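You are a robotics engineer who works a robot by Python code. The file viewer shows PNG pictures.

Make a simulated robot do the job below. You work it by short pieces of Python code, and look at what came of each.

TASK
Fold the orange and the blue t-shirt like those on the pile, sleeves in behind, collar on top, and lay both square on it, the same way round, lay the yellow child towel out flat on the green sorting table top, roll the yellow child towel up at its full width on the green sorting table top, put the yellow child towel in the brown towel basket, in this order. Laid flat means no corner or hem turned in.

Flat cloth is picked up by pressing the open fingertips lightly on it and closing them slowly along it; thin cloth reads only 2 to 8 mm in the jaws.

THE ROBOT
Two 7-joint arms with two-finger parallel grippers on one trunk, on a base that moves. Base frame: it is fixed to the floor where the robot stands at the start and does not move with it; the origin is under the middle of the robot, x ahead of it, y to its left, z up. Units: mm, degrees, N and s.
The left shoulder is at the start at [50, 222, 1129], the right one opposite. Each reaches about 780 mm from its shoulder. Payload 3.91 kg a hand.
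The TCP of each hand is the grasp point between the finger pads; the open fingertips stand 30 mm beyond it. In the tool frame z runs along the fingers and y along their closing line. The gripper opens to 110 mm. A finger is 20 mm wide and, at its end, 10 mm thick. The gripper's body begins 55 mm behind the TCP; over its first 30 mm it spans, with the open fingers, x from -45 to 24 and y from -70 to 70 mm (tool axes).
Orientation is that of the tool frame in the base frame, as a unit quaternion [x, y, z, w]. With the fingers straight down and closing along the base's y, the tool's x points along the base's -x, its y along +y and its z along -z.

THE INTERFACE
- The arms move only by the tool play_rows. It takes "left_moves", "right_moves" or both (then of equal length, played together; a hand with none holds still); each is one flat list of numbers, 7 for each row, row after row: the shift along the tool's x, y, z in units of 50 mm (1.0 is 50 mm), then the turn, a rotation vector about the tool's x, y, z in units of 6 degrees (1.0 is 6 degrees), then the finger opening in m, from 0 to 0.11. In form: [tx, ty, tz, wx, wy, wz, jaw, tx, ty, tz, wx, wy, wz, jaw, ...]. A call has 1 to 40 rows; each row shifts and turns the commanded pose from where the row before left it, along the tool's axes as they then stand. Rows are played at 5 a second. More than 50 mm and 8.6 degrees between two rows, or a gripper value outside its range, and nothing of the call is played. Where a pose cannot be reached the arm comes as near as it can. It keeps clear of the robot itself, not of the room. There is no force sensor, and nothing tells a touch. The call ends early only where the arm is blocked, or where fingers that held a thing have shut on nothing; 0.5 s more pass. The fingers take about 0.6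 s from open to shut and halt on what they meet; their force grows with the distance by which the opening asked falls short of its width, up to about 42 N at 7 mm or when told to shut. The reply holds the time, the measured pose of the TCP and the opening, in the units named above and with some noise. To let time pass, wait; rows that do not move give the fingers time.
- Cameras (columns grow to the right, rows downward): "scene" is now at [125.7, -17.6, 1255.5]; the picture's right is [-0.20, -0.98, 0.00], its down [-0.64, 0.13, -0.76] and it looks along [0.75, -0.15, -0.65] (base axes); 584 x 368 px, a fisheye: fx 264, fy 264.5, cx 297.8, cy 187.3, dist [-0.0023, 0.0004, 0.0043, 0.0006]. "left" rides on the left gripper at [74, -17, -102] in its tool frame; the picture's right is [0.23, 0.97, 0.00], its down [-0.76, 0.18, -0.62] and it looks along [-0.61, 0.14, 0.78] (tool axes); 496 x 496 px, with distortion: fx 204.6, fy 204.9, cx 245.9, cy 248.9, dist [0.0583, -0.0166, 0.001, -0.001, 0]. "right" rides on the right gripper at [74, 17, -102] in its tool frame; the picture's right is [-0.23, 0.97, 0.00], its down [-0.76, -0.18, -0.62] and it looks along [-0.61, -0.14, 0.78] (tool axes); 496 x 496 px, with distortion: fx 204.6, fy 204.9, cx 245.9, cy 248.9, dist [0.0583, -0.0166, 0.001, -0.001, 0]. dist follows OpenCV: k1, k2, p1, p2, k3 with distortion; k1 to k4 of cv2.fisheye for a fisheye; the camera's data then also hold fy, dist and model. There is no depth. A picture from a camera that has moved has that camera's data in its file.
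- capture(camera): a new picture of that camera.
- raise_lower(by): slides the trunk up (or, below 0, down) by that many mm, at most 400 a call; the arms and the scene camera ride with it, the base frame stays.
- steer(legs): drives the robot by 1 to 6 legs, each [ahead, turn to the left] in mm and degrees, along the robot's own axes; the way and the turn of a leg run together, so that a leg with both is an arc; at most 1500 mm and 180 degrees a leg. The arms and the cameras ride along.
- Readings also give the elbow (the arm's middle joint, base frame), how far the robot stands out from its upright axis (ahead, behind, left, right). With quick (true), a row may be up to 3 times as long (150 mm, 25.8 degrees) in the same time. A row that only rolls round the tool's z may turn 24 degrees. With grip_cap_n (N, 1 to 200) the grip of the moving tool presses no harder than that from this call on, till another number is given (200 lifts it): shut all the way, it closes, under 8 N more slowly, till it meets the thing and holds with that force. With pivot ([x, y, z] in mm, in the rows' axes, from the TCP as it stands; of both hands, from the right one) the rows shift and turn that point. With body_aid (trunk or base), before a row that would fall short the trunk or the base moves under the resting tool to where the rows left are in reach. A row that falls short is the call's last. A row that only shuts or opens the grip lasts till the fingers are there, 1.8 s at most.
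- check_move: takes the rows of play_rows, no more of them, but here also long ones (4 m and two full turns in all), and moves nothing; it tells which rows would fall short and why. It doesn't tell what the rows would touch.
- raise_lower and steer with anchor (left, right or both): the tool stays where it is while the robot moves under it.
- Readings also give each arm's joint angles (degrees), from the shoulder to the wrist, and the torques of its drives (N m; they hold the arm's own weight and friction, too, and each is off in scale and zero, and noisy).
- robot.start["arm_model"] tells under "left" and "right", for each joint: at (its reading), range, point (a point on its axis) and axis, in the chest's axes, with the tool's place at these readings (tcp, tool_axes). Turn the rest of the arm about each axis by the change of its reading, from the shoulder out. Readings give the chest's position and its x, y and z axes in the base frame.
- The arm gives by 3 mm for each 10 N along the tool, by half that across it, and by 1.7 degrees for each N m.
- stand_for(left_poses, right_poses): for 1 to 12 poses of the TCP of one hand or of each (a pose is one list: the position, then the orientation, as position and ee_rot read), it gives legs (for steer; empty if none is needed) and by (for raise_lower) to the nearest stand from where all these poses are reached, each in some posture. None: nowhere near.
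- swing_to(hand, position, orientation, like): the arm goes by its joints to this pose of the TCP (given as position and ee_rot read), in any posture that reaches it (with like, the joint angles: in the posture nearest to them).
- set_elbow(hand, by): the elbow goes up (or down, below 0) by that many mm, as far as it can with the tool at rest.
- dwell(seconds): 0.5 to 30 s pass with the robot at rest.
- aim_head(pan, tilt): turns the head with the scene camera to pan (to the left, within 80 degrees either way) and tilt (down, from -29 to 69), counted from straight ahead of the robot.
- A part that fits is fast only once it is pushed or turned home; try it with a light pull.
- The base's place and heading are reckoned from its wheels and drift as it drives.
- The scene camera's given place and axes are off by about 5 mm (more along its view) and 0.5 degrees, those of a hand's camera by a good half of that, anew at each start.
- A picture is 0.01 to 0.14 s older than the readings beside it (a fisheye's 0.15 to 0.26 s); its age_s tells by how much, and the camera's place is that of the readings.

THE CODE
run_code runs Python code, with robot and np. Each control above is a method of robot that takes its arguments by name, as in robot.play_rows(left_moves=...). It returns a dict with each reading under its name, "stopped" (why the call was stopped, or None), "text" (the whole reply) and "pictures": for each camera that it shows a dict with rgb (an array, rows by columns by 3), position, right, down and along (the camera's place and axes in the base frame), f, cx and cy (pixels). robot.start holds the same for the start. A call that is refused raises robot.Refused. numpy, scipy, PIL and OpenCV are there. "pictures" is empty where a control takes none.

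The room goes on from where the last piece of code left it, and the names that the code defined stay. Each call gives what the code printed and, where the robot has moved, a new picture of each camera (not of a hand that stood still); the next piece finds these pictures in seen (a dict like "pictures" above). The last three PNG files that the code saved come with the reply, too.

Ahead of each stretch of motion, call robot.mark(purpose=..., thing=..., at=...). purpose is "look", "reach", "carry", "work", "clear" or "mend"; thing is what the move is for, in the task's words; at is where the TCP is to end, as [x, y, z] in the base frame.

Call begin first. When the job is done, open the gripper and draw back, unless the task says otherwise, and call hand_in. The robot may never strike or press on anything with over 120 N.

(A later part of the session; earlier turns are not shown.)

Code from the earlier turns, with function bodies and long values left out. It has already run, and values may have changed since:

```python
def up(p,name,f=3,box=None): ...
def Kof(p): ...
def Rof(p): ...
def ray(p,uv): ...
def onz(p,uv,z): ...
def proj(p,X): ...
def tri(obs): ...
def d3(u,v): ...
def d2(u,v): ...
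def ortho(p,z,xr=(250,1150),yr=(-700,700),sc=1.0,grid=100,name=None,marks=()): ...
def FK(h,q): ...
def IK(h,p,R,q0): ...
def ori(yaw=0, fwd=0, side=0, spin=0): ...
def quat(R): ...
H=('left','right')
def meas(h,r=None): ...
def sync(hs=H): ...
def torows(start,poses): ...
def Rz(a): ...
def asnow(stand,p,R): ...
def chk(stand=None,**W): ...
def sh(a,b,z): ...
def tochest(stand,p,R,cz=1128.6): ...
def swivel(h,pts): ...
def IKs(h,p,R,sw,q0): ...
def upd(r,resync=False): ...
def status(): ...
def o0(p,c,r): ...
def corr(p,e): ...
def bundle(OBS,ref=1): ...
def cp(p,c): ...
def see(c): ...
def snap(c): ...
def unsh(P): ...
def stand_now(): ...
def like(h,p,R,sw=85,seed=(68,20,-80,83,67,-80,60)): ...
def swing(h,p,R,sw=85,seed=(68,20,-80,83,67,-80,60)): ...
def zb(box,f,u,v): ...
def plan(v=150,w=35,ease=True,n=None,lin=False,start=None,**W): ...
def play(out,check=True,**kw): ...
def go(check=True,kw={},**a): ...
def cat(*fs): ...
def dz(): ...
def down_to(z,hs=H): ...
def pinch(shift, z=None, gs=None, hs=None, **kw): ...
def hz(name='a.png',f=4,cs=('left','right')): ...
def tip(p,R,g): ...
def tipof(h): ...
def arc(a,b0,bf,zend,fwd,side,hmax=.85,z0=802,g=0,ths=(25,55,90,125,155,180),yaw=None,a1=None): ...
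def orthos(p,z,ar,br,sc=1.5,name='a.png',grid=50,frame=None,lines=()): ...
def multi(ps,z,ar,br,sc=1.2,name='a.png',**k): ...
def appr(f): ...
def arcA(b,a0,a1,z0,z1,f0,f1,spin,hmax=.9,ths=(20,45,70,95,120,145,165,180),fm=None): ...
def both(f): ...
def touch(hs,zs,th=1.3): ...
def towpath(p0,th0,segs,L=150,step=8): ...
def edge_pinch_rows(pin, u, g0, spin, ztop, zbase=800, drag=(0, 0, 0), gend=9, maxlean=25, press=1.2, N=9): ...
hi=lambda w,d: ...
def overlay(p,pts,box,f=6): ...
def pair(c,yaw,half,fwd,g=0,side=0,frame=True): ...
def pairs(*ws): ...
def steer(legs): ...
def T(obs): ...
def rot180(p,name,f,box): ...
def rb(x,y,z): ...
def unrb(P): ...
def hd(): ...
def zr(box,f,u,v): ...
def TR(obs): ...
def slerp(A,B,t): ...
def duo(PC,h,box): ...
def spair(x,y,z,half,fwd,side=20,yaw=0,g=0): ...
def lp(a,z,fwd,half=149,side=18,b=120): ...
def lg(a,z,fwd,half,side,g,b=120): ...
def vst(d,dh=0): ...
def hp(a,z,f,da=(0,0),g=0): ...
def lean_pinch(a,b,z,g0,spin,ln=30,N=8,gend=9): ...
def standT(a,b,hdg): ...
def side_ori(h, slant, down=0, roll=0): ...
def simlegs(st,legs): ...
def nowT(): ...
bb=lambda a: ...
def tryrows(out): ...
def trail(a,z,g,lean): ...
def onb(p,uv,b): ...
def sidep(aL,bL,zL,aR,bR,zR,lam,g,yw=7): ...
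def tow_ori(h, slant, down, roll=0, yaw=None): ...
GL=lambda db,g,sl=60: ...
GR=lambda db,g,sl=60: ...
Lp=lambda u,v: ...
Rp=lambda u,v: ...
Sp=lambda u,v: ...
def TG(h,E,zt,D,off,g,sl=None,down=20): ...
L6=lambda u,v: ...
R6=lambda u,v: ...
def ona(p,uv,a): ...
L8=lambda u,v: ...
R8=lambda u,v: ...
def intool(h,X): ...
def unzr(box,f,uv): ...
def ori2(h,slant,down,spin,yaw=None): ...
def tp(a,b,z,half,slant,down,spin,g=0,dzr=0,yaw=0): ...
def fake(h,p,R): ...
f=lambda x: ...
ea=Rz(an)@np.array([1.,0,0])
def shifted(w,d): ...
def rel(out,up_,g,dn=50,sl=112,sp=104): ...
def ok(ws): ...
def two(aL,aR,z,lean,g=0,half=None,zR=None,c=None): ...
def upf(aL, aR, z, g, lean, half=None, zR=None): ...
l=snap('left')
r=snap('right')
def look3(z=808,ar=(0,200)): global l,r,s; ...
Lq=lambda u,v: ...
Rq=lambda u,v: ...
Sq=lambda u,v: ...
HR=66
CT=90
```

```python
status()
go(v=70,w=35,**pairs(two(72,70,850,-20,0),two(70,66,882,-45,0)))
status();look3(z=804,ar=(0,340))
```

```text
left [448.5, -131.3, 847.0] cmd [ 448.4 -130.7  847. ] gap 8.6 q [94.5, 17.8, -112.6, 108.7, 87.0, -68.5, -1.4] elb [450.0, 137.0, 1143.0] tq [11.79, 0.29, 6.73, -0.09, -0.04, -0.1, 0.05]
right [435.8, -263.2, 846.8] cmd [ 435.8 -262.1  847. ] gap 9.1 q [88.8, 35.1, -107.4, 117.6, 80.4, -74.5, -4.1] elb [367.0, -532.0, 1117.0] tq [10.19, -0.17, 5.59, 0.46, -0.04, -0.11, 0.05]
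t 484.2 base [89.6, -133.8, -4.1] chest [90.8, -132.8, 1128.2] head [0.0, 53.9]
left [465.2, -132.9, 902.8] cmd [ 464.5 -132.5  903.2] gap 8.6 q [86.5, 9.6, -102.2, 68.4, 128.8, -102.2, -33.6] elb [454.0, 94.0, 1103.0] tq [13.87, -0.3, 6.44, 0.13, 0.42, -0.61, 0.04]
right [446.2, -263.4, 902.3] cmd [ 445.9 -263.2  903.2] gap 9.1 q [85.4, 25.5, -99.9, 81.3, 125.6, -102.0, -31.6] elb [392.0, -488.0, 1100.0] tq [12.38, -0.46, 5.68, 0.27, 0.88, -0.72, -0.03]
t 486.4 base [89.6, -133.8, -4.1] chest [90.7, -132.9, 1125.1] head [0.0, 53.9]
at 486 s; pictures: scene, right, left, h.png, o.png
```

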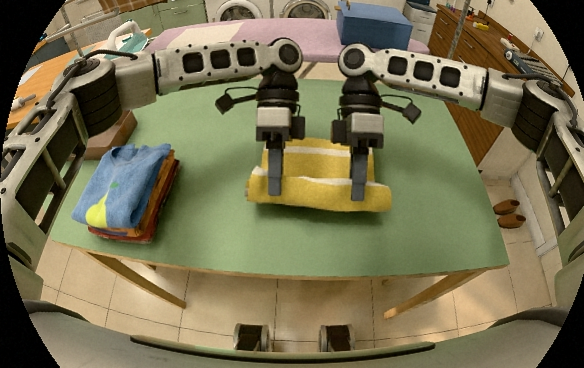

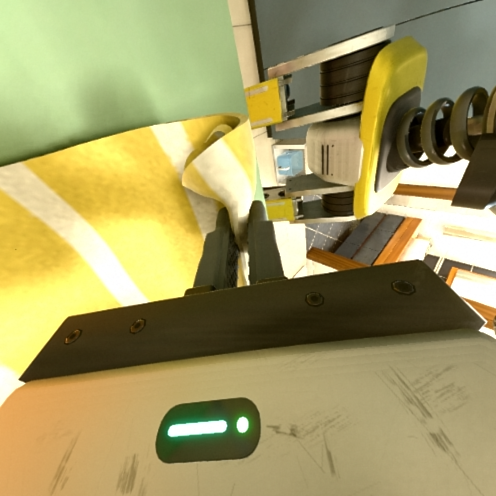

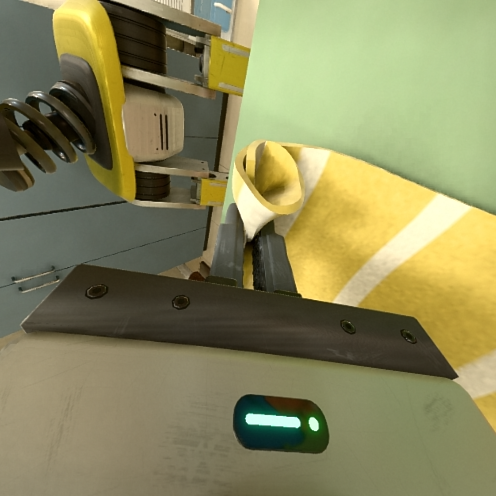

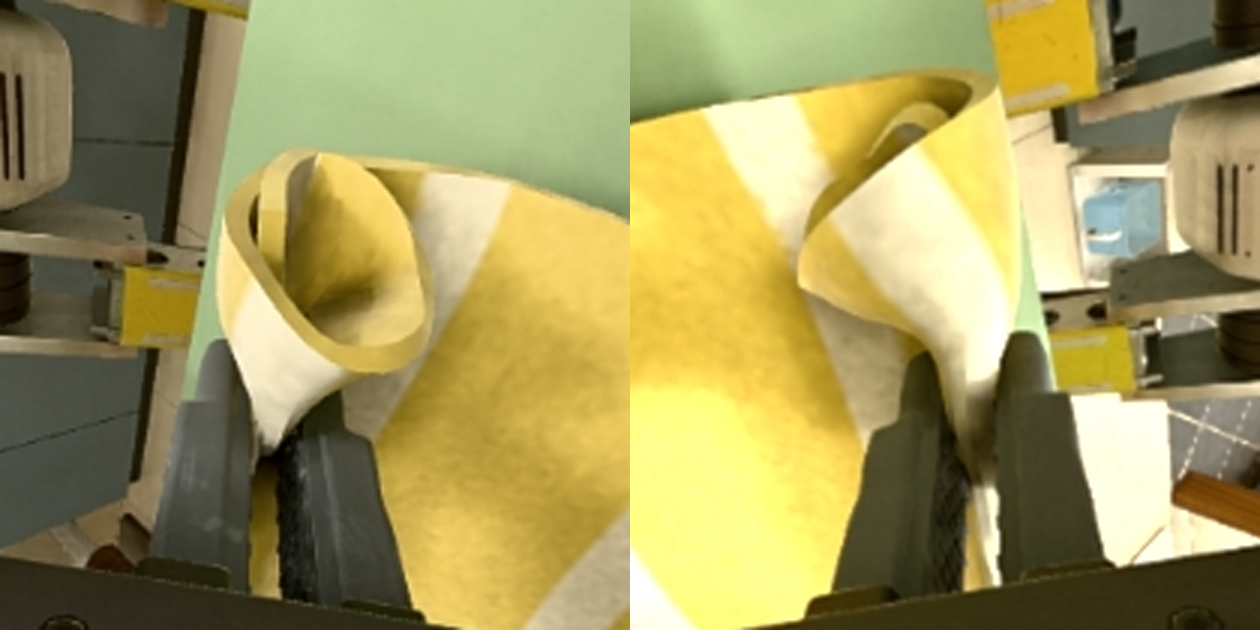

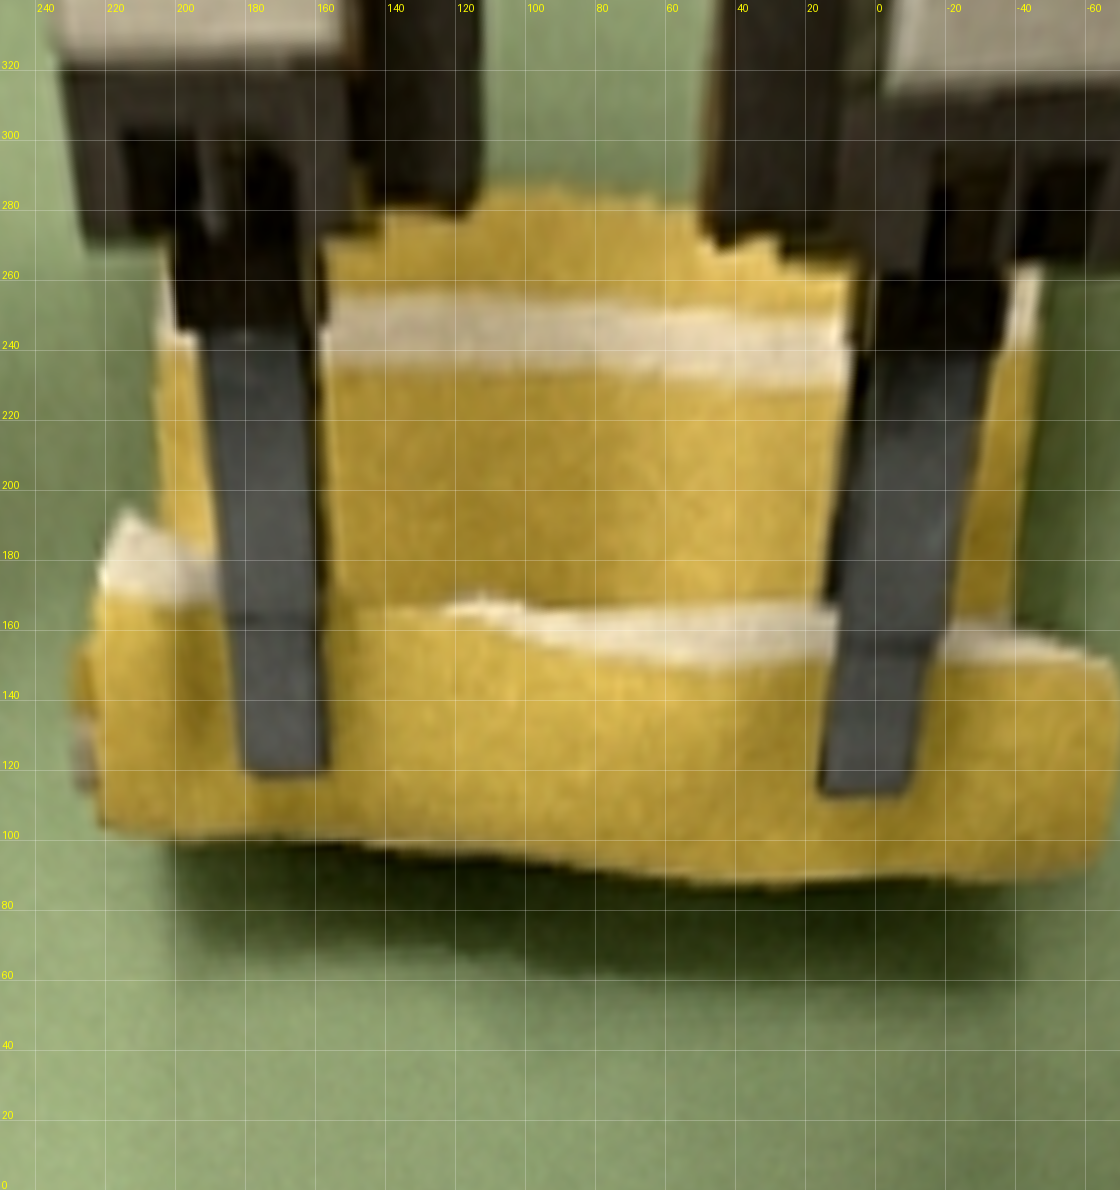

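```python
robot.mark(purpose='work',thing='yellow child towel (roll up)',at=list(sh(58,CT+HR,842)))
go(v=70,w=35,**pairs(two(50,50,848,-49,0),two(36,38,823,-50,0)))
status();look3(z=804,ar=(-20,320))
```

```text
left [433.1, -129.5, 841.7] cmd [ 432.5 -128.9  842.3] gap 8.6 q [78.5, 9.2, -105.2, 68.4, 126.9, -98.4, -35.2] elb [448.0, 93.0, 1064.0] tq [13.4, 0.04, 6.36, 0.88, 0.51, -0.74, 0.06]
right [419.5, -261.0, 841.7] cmd [ 419.9 -260.3  842.3] gap 9.1 q [77.8, 24.3, -103.3, 79.6, 123.6, -98.1, -34.6] elb [388.0, -483.0, 1065.0] tq [12.21, -0.28, 5.32, 0.35, 0.75, -0.74, 0.0]
t 488.0 base [89.6, -133.8, -4.1] chest [90.7, -132.8, 1128.2] head [0.0, 53.9]
at 488 s; pictures: scene, right, left, h.png, o.png
```

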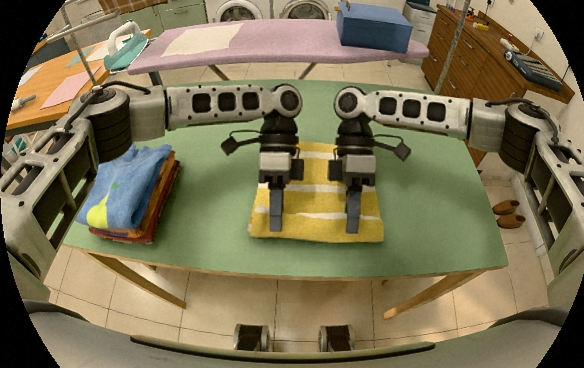

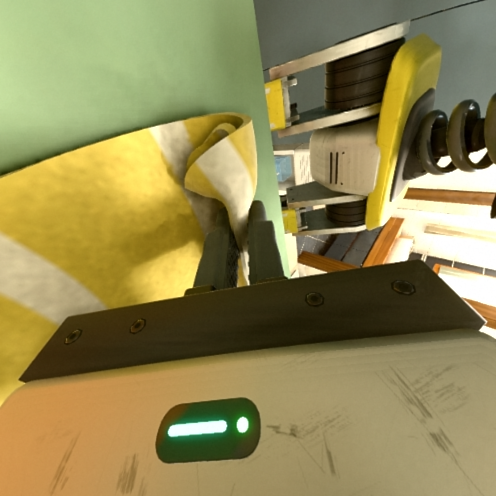

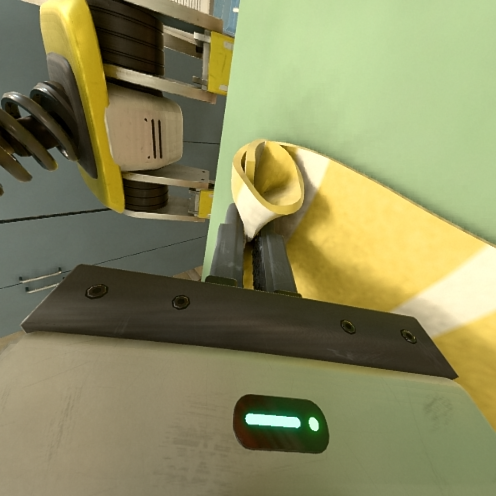

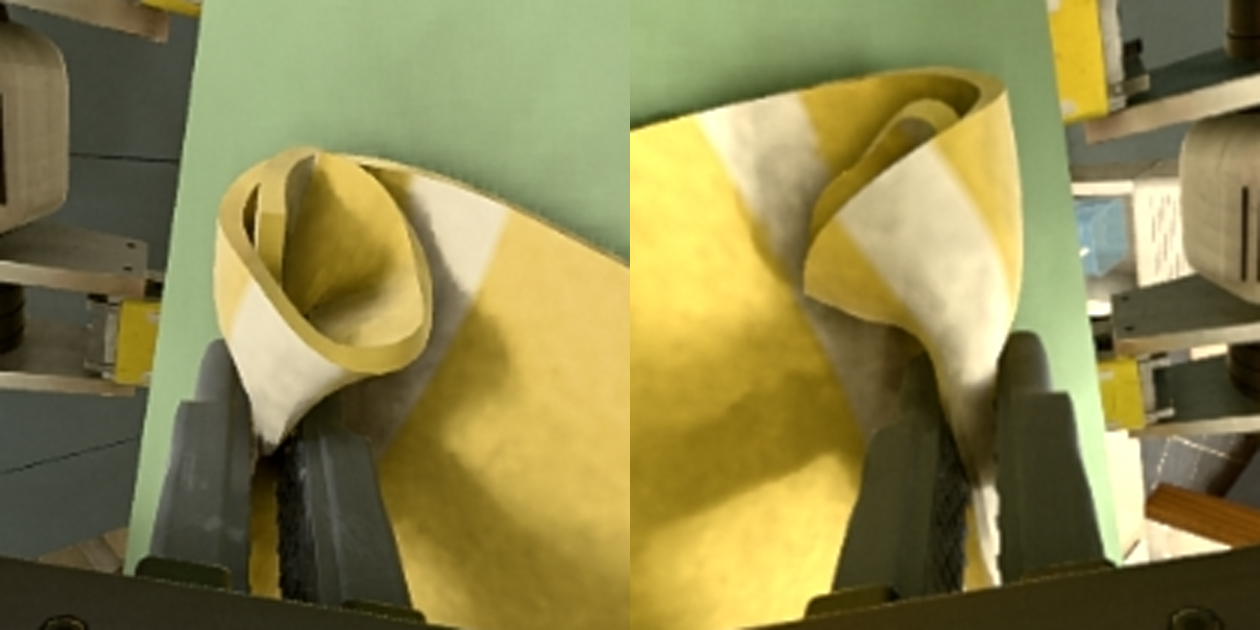

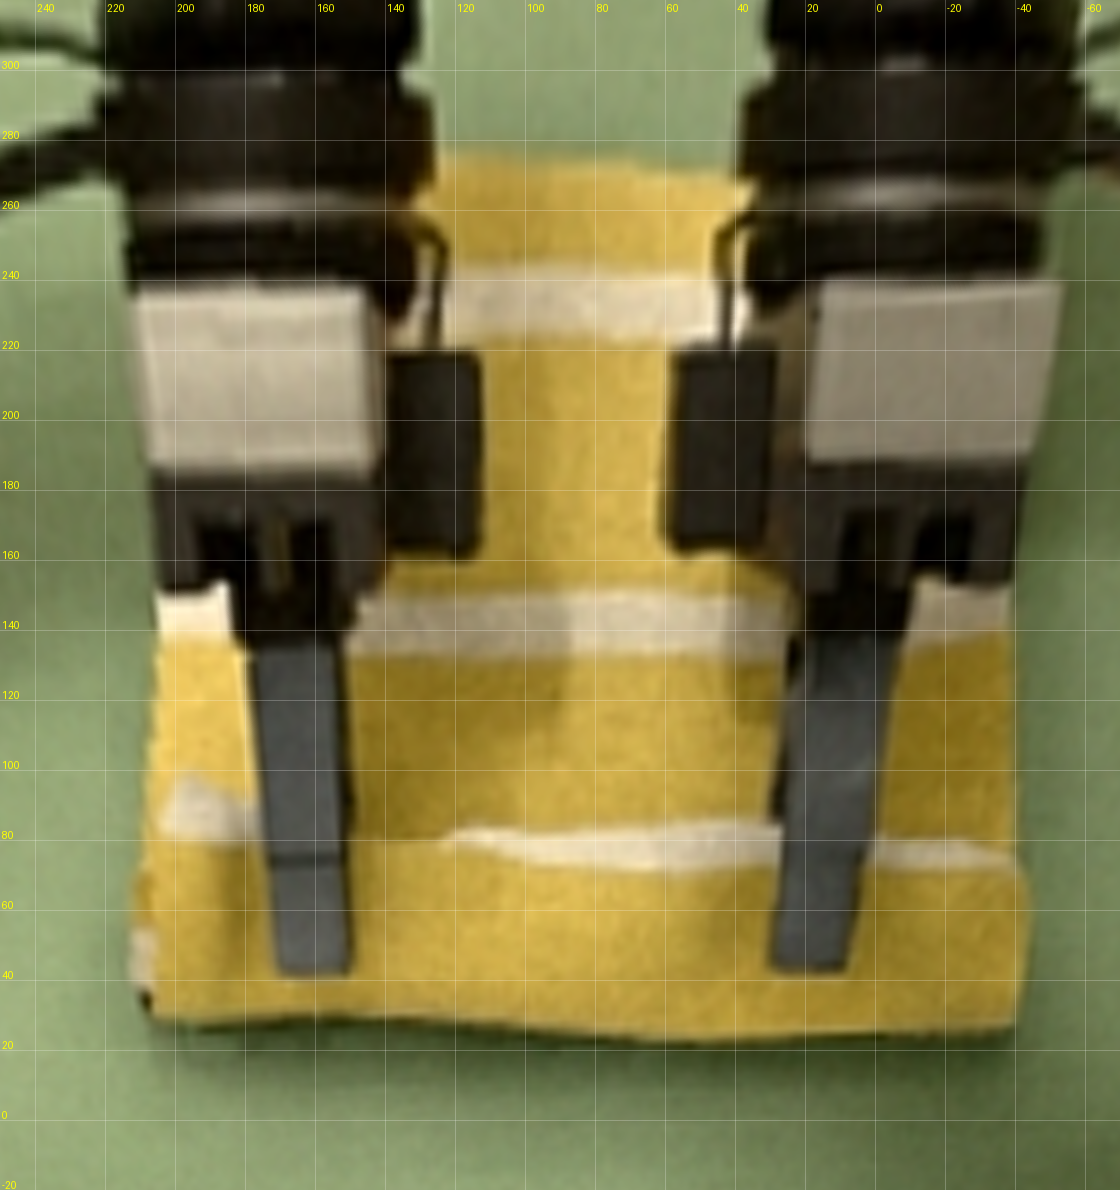

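```python
go(v=60,w=35,**pairs(upf(33,35,827,11,-48),upf(33,35,827,21,-34),upf(33,35,825,35,-20),upf(32,34,822,50,-11)))
status();look3(z=812,ar=(-20,320))
```

```text
left [436.3, -130.0, 845.9] cmd [ 435.7 -129.3  846.7] gap 49.9 q [93.1, 17.4, -111.5, 103.3, 99.4, -70.9, -10.5] elb [451.0, 135.0, 1135.0] tq [12.18, 0.08, 6.96, -0.21, 0.15, -0.17, -0.03]
right [422.6, -261.0, 845.6] cmd [ 423.1 -260.7  846.7] gap 50.4 q [88.5, 34.0, -106.9, 112.5, 92.6, -76.1, -10.9] elb [370.0, -527.0, 1114.0] tq [10.73, 0.82, 5.89, 0.49, 0.28, -0.1, -0.01]
t 490.0 base [89.6, -133.8, -4.1] chest [90.8, -132.7, 1126.6] head [0.0, 53.9]
at 490 s; pictures: scene, right, left, h.png, o.png
```

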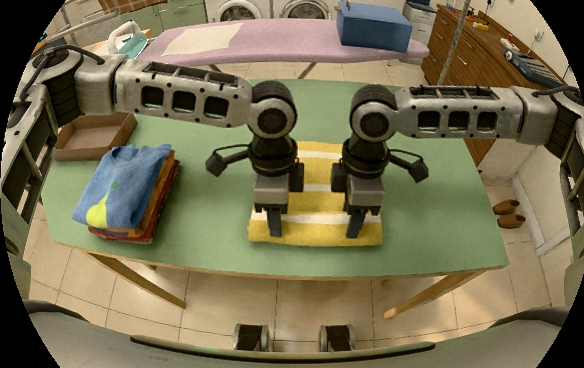

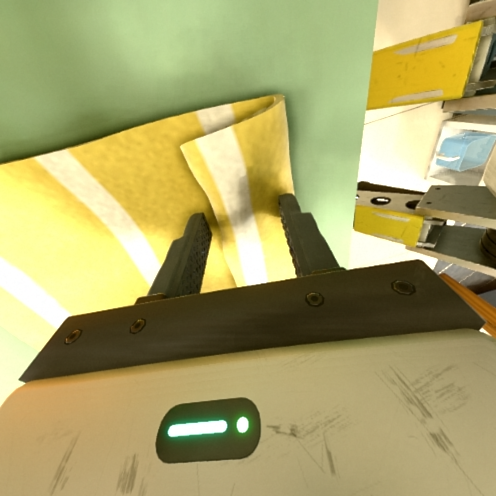

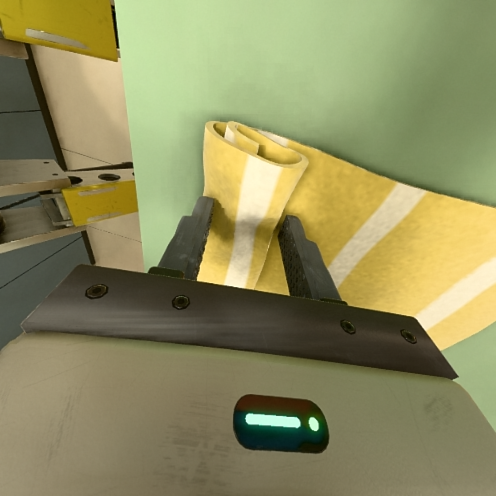

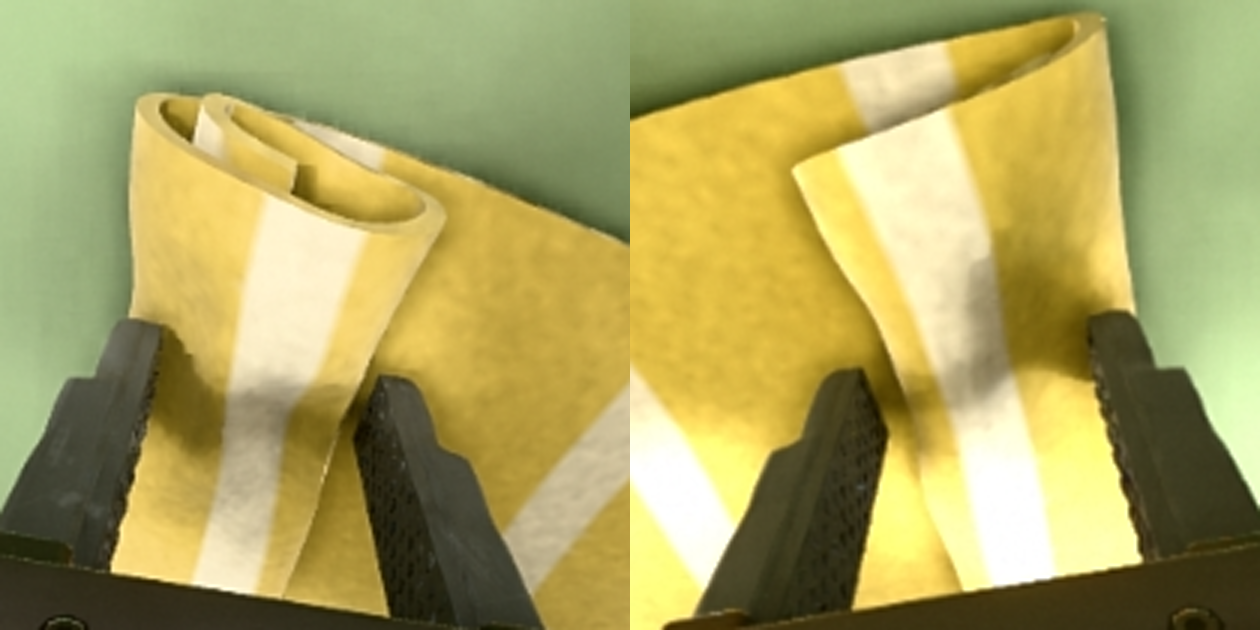

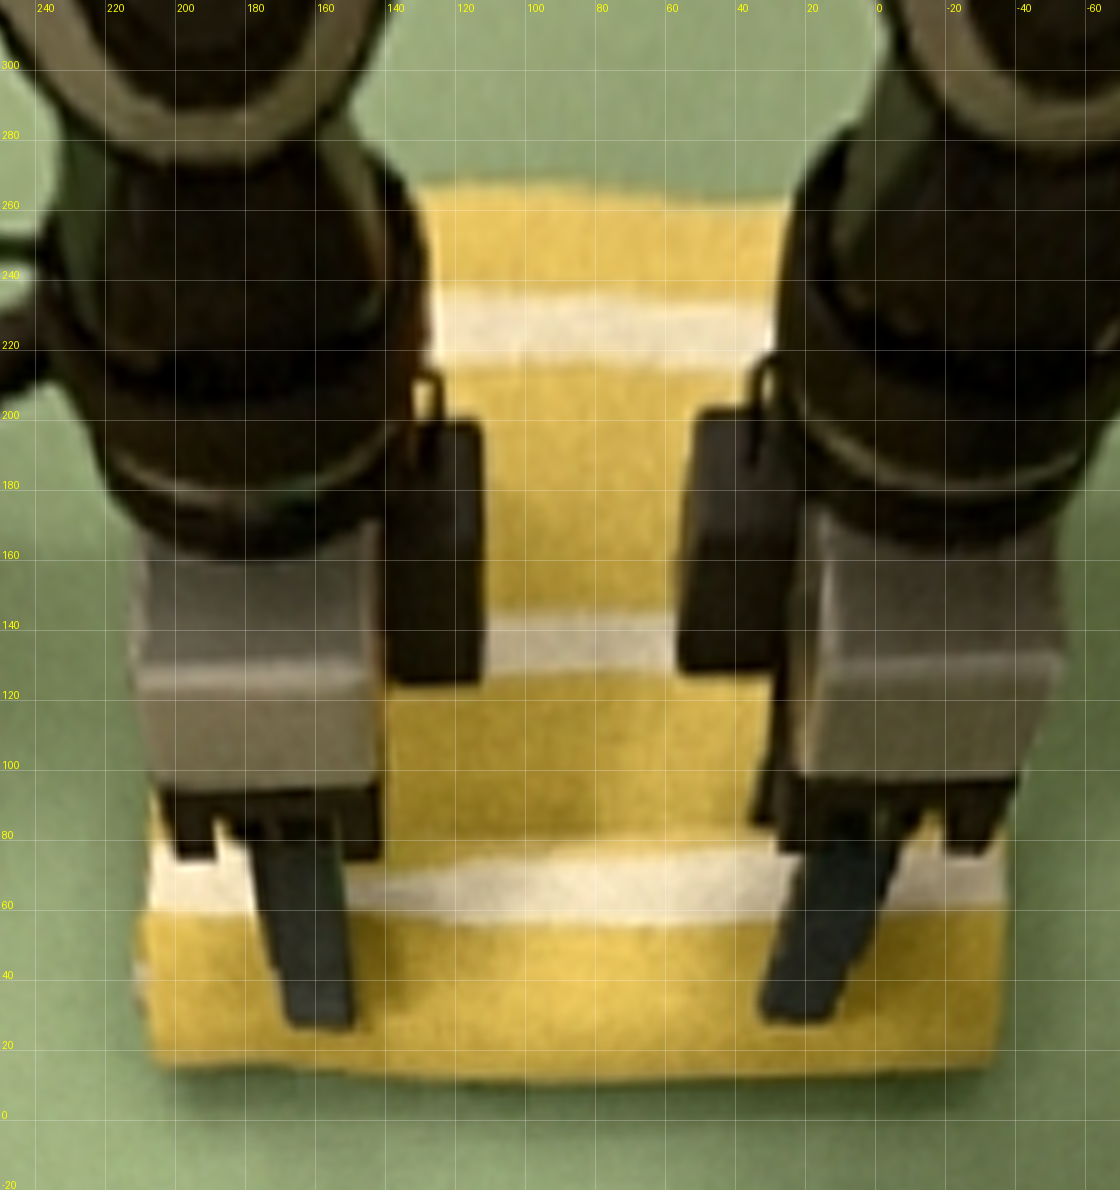

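```python
robot.mark(purpose='reach',thing='yellow child towel (rear edge of the roll)',at=list(sh(17,CT+HR,836)))
go(v=80,w=30,**pairs(two(54,56,836,-5,.05),two(34,35,841,5,.045),two(21,22,834,10,.042)))
status();look3(z=812,ar=(-20,320));multi([l,r],812,(-30,140),(-50,230),2.8,'a.png',grid=20)
```

```text
left [389.7, -124.6, 863.2] cmd [ 389.6 -124.1  863.5] gap 43.0 q [99.1, 15.3, -116.2, 126.8, 72.1, -69.1, 22.8] elb [450.0, 125.0, 1171.0] tq [10.36, 1.11, 6.19, 0.09, -0.08, -0.09, -0.04]
right [375.3, -256.2, 862.3] cmd [ 376.  -255.4  863.5] gap 43.4 q [90.9, 34.3, -112.0, 136.2, 64.6, -77.8, 18.4] elb [369.0, -529.0, 1130.0] tq [8.62, 0.65, 4.65, 0.96, -0.25, -0.15, 0.02]
t 491.5 base [89.6, -133.8, -4.1] chest [90.7, -132.6, 1133.4] head [0.0, 53.9]
at 491 s; pictures: scene, right, left, h.png, o.png, a.png
```

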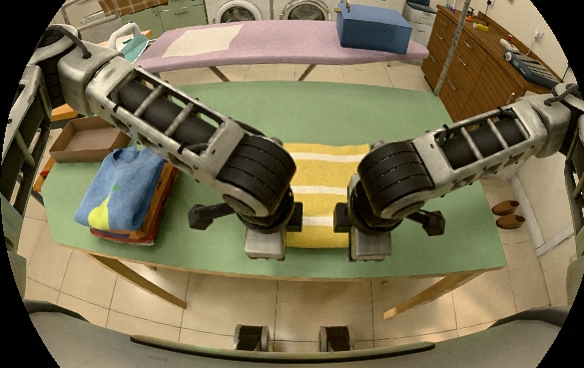

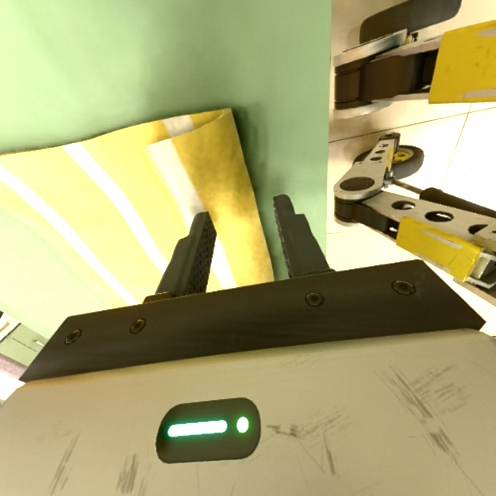

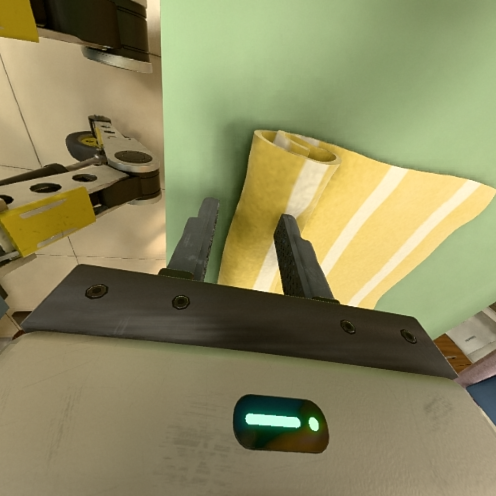

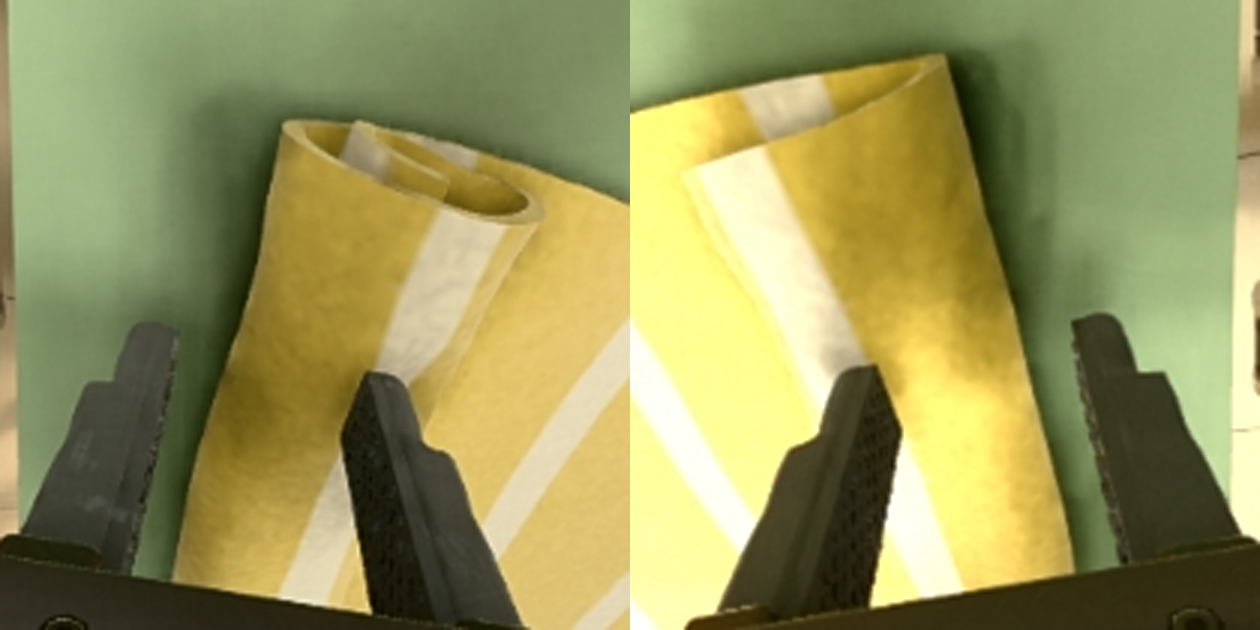

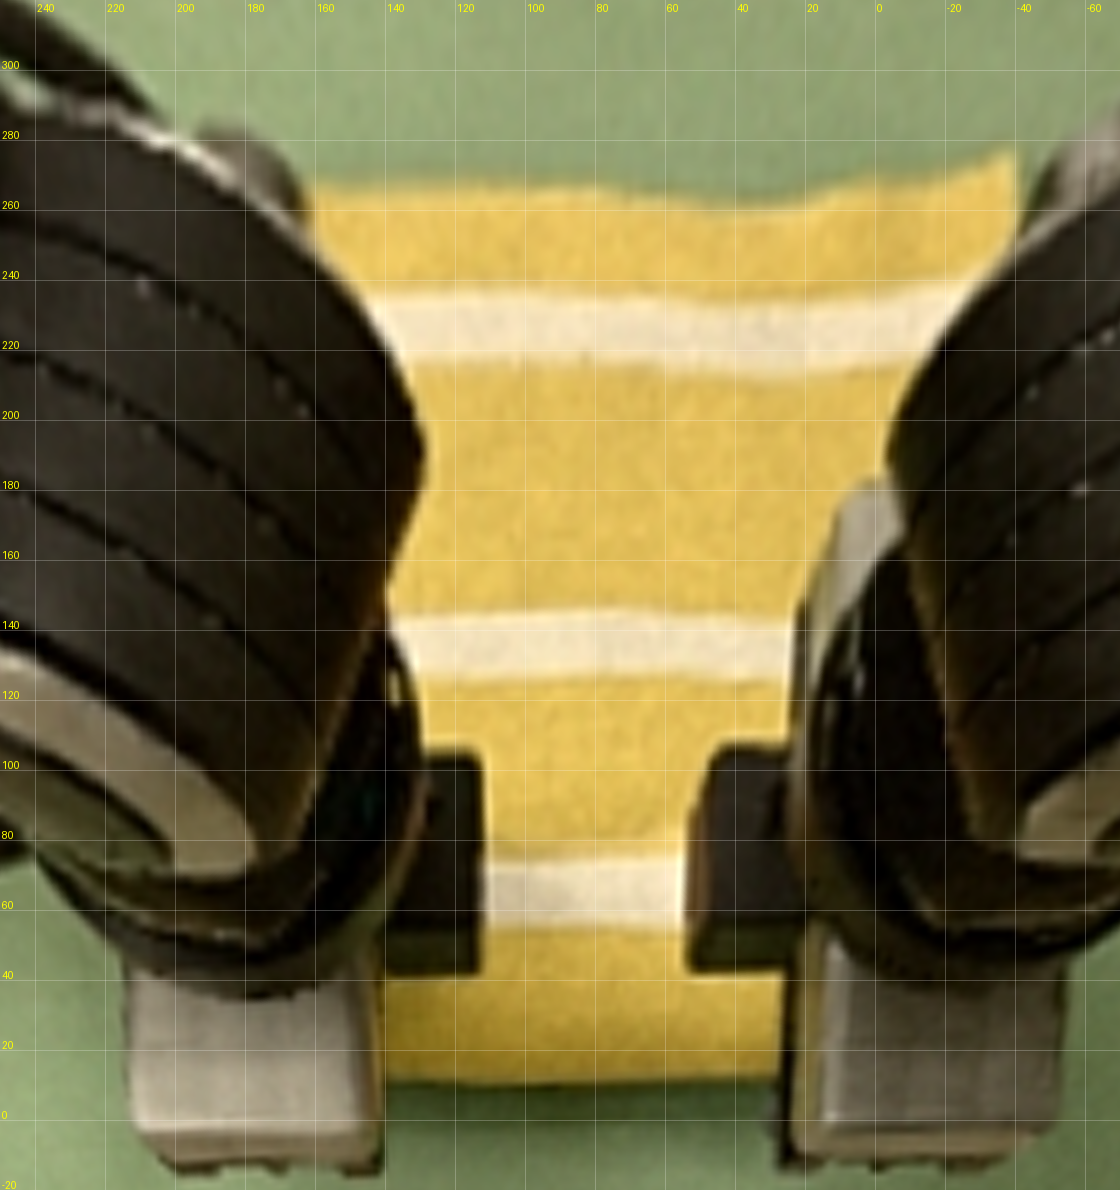

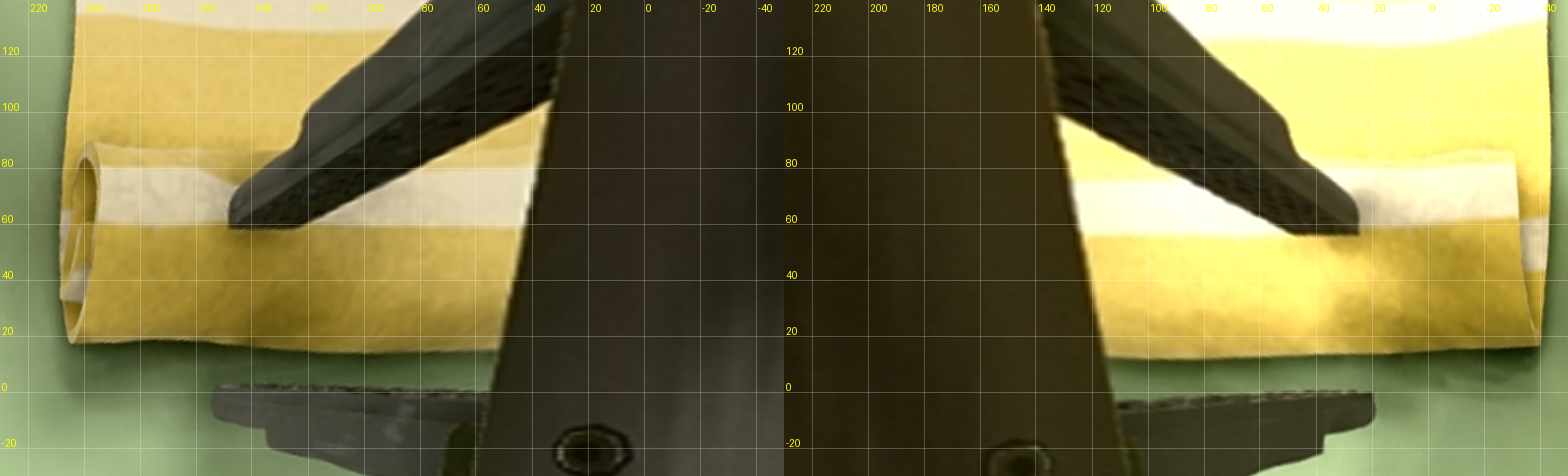

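```python
go(v=60,**pairs(two(23,21,809,10,.042)))
touch(H,[807,806,805],th=1.0)
pinch({h:ea*1.05+[0,0,.05] for h in H})
status();look3(z=812,ar=(-20,320))
```

```text
807 {'left': np.float64(1.0), 'right': np.float64(0.8)}
806 {'right': np.float64(1.3)}
left [408.4, -128.1, 840.4] cmd [ 411.4 -126.6  837.5] gap 6.7 q [96.1, 15.1, -118.2, 121.3, 70.6, -66.8, 18.8] elb [452.0, 124.0, 1155.0] tq [10.31, 2.58, 2.97, -2.12, -0.39, -0.82, -0.03]
right [391.3, -256.8, 838.9] cmd [ 394.8 -257.5  836.5] gap 7.2 q [88.1, 34.1, -113.6, 131.1, 61.9, -74.8, 14.8] elb [369.0, -528.0, 1117.0] tq [8.88, 1.34, 3.51, -1.51, -0.73, -0.47, -0.03]
t 495.2 base [89.6, -133.9, -4.1] chest [89.4, -132.8, 1133.4] head [0.0, 53.9]
at 495 s; pictures: scene, right, left, h.png, o.png
```

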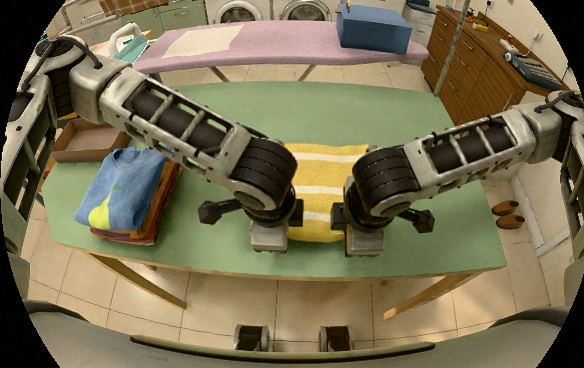

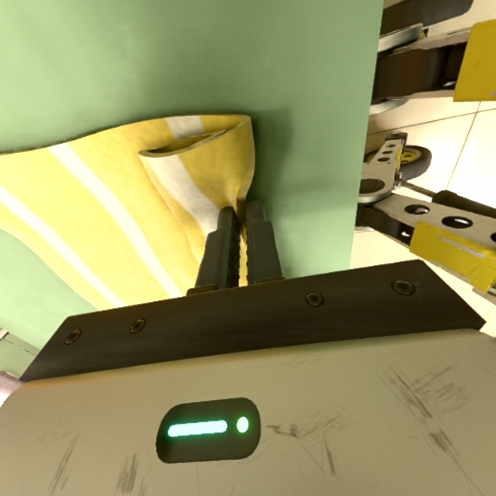

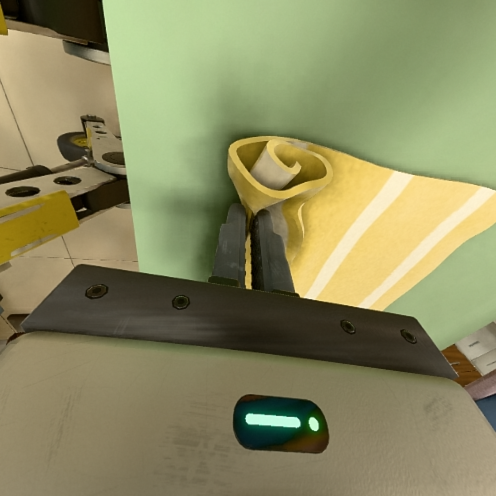

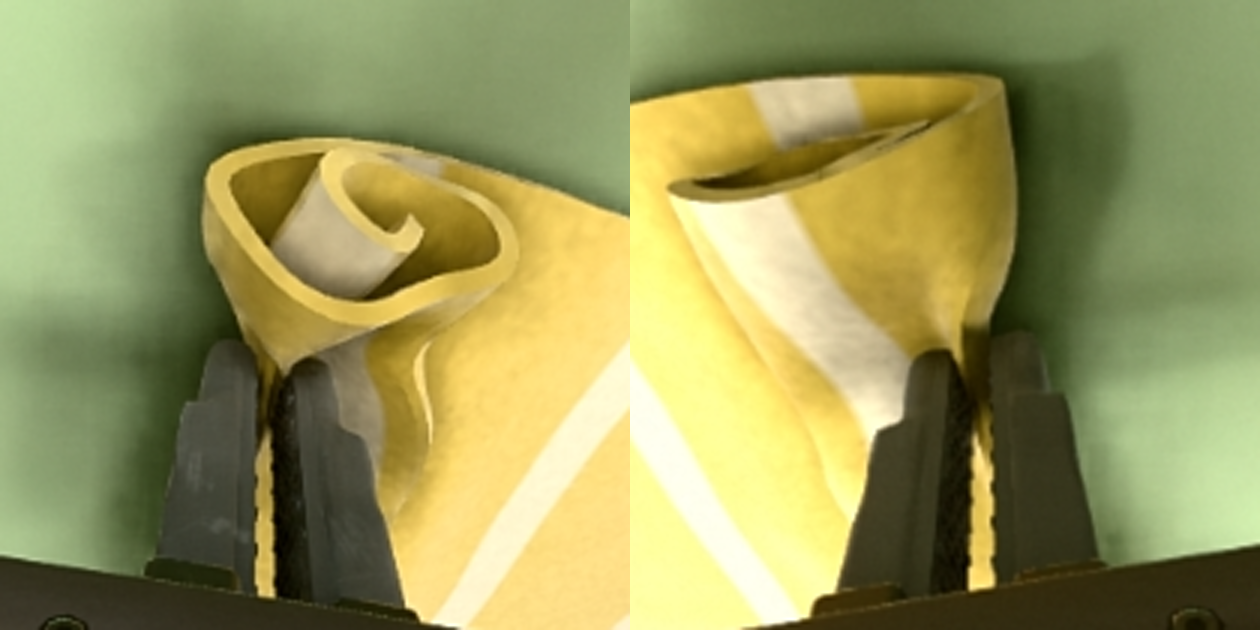

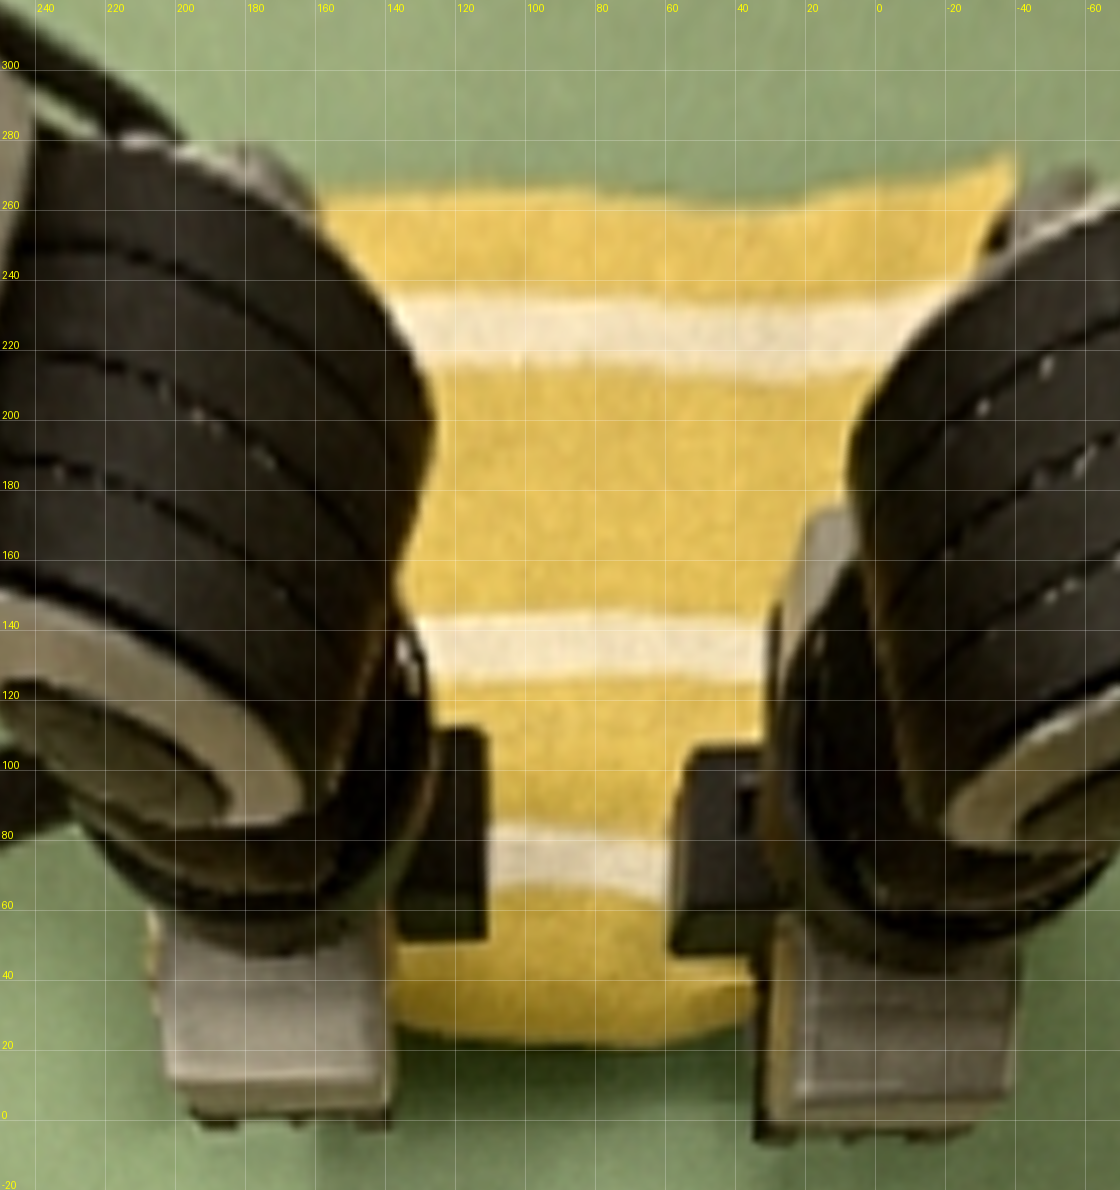

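```python
robot.mark(purpose='work',thing='yellow child towel (roll up)',at=list(sh(150,CT+HR,850)))
go(v=80,w=35,**pairs(two(50,49,840,0,0),two(72,72,864,-15,0),two(102,102,859,-35,0),two(122,122,840,-45,0),two(129,129,827,-45,0)))
status();look3(z=812,ar=(-20,320))
```

```text
left [523.7, -140.2, 848.1] cmd [ 523.2 -139.   848.2] gap 4.1 q [78.2, -6.3, -107.0, 30.7, 123.0, -109.1, -54.5] elb [439.0, 13.0, 1070.0] tq [14.45, -0.83, 3.31, -0.46, 0.17, -0.76, 0.1]
right [507.8, -270.7, 847.8] cmd [ 508.6 -270.2  848.2] gap 5.3 q [79.0, 13.3, -103.1, 52.1, 120.3, -105.5, -48.7] elb [408.0, -428.0, 1075.0] tq [14.63, 0.12, 4.43, 0.09, 0.32, -0.52, 0.07]
t 498.0 base [89.6, -133.8, -4.1] chest [90.7, -133.0, 1135.5] head [0.0, 53.9]
at 498 s; pictures: scene, right, left, h.png, o.png
```

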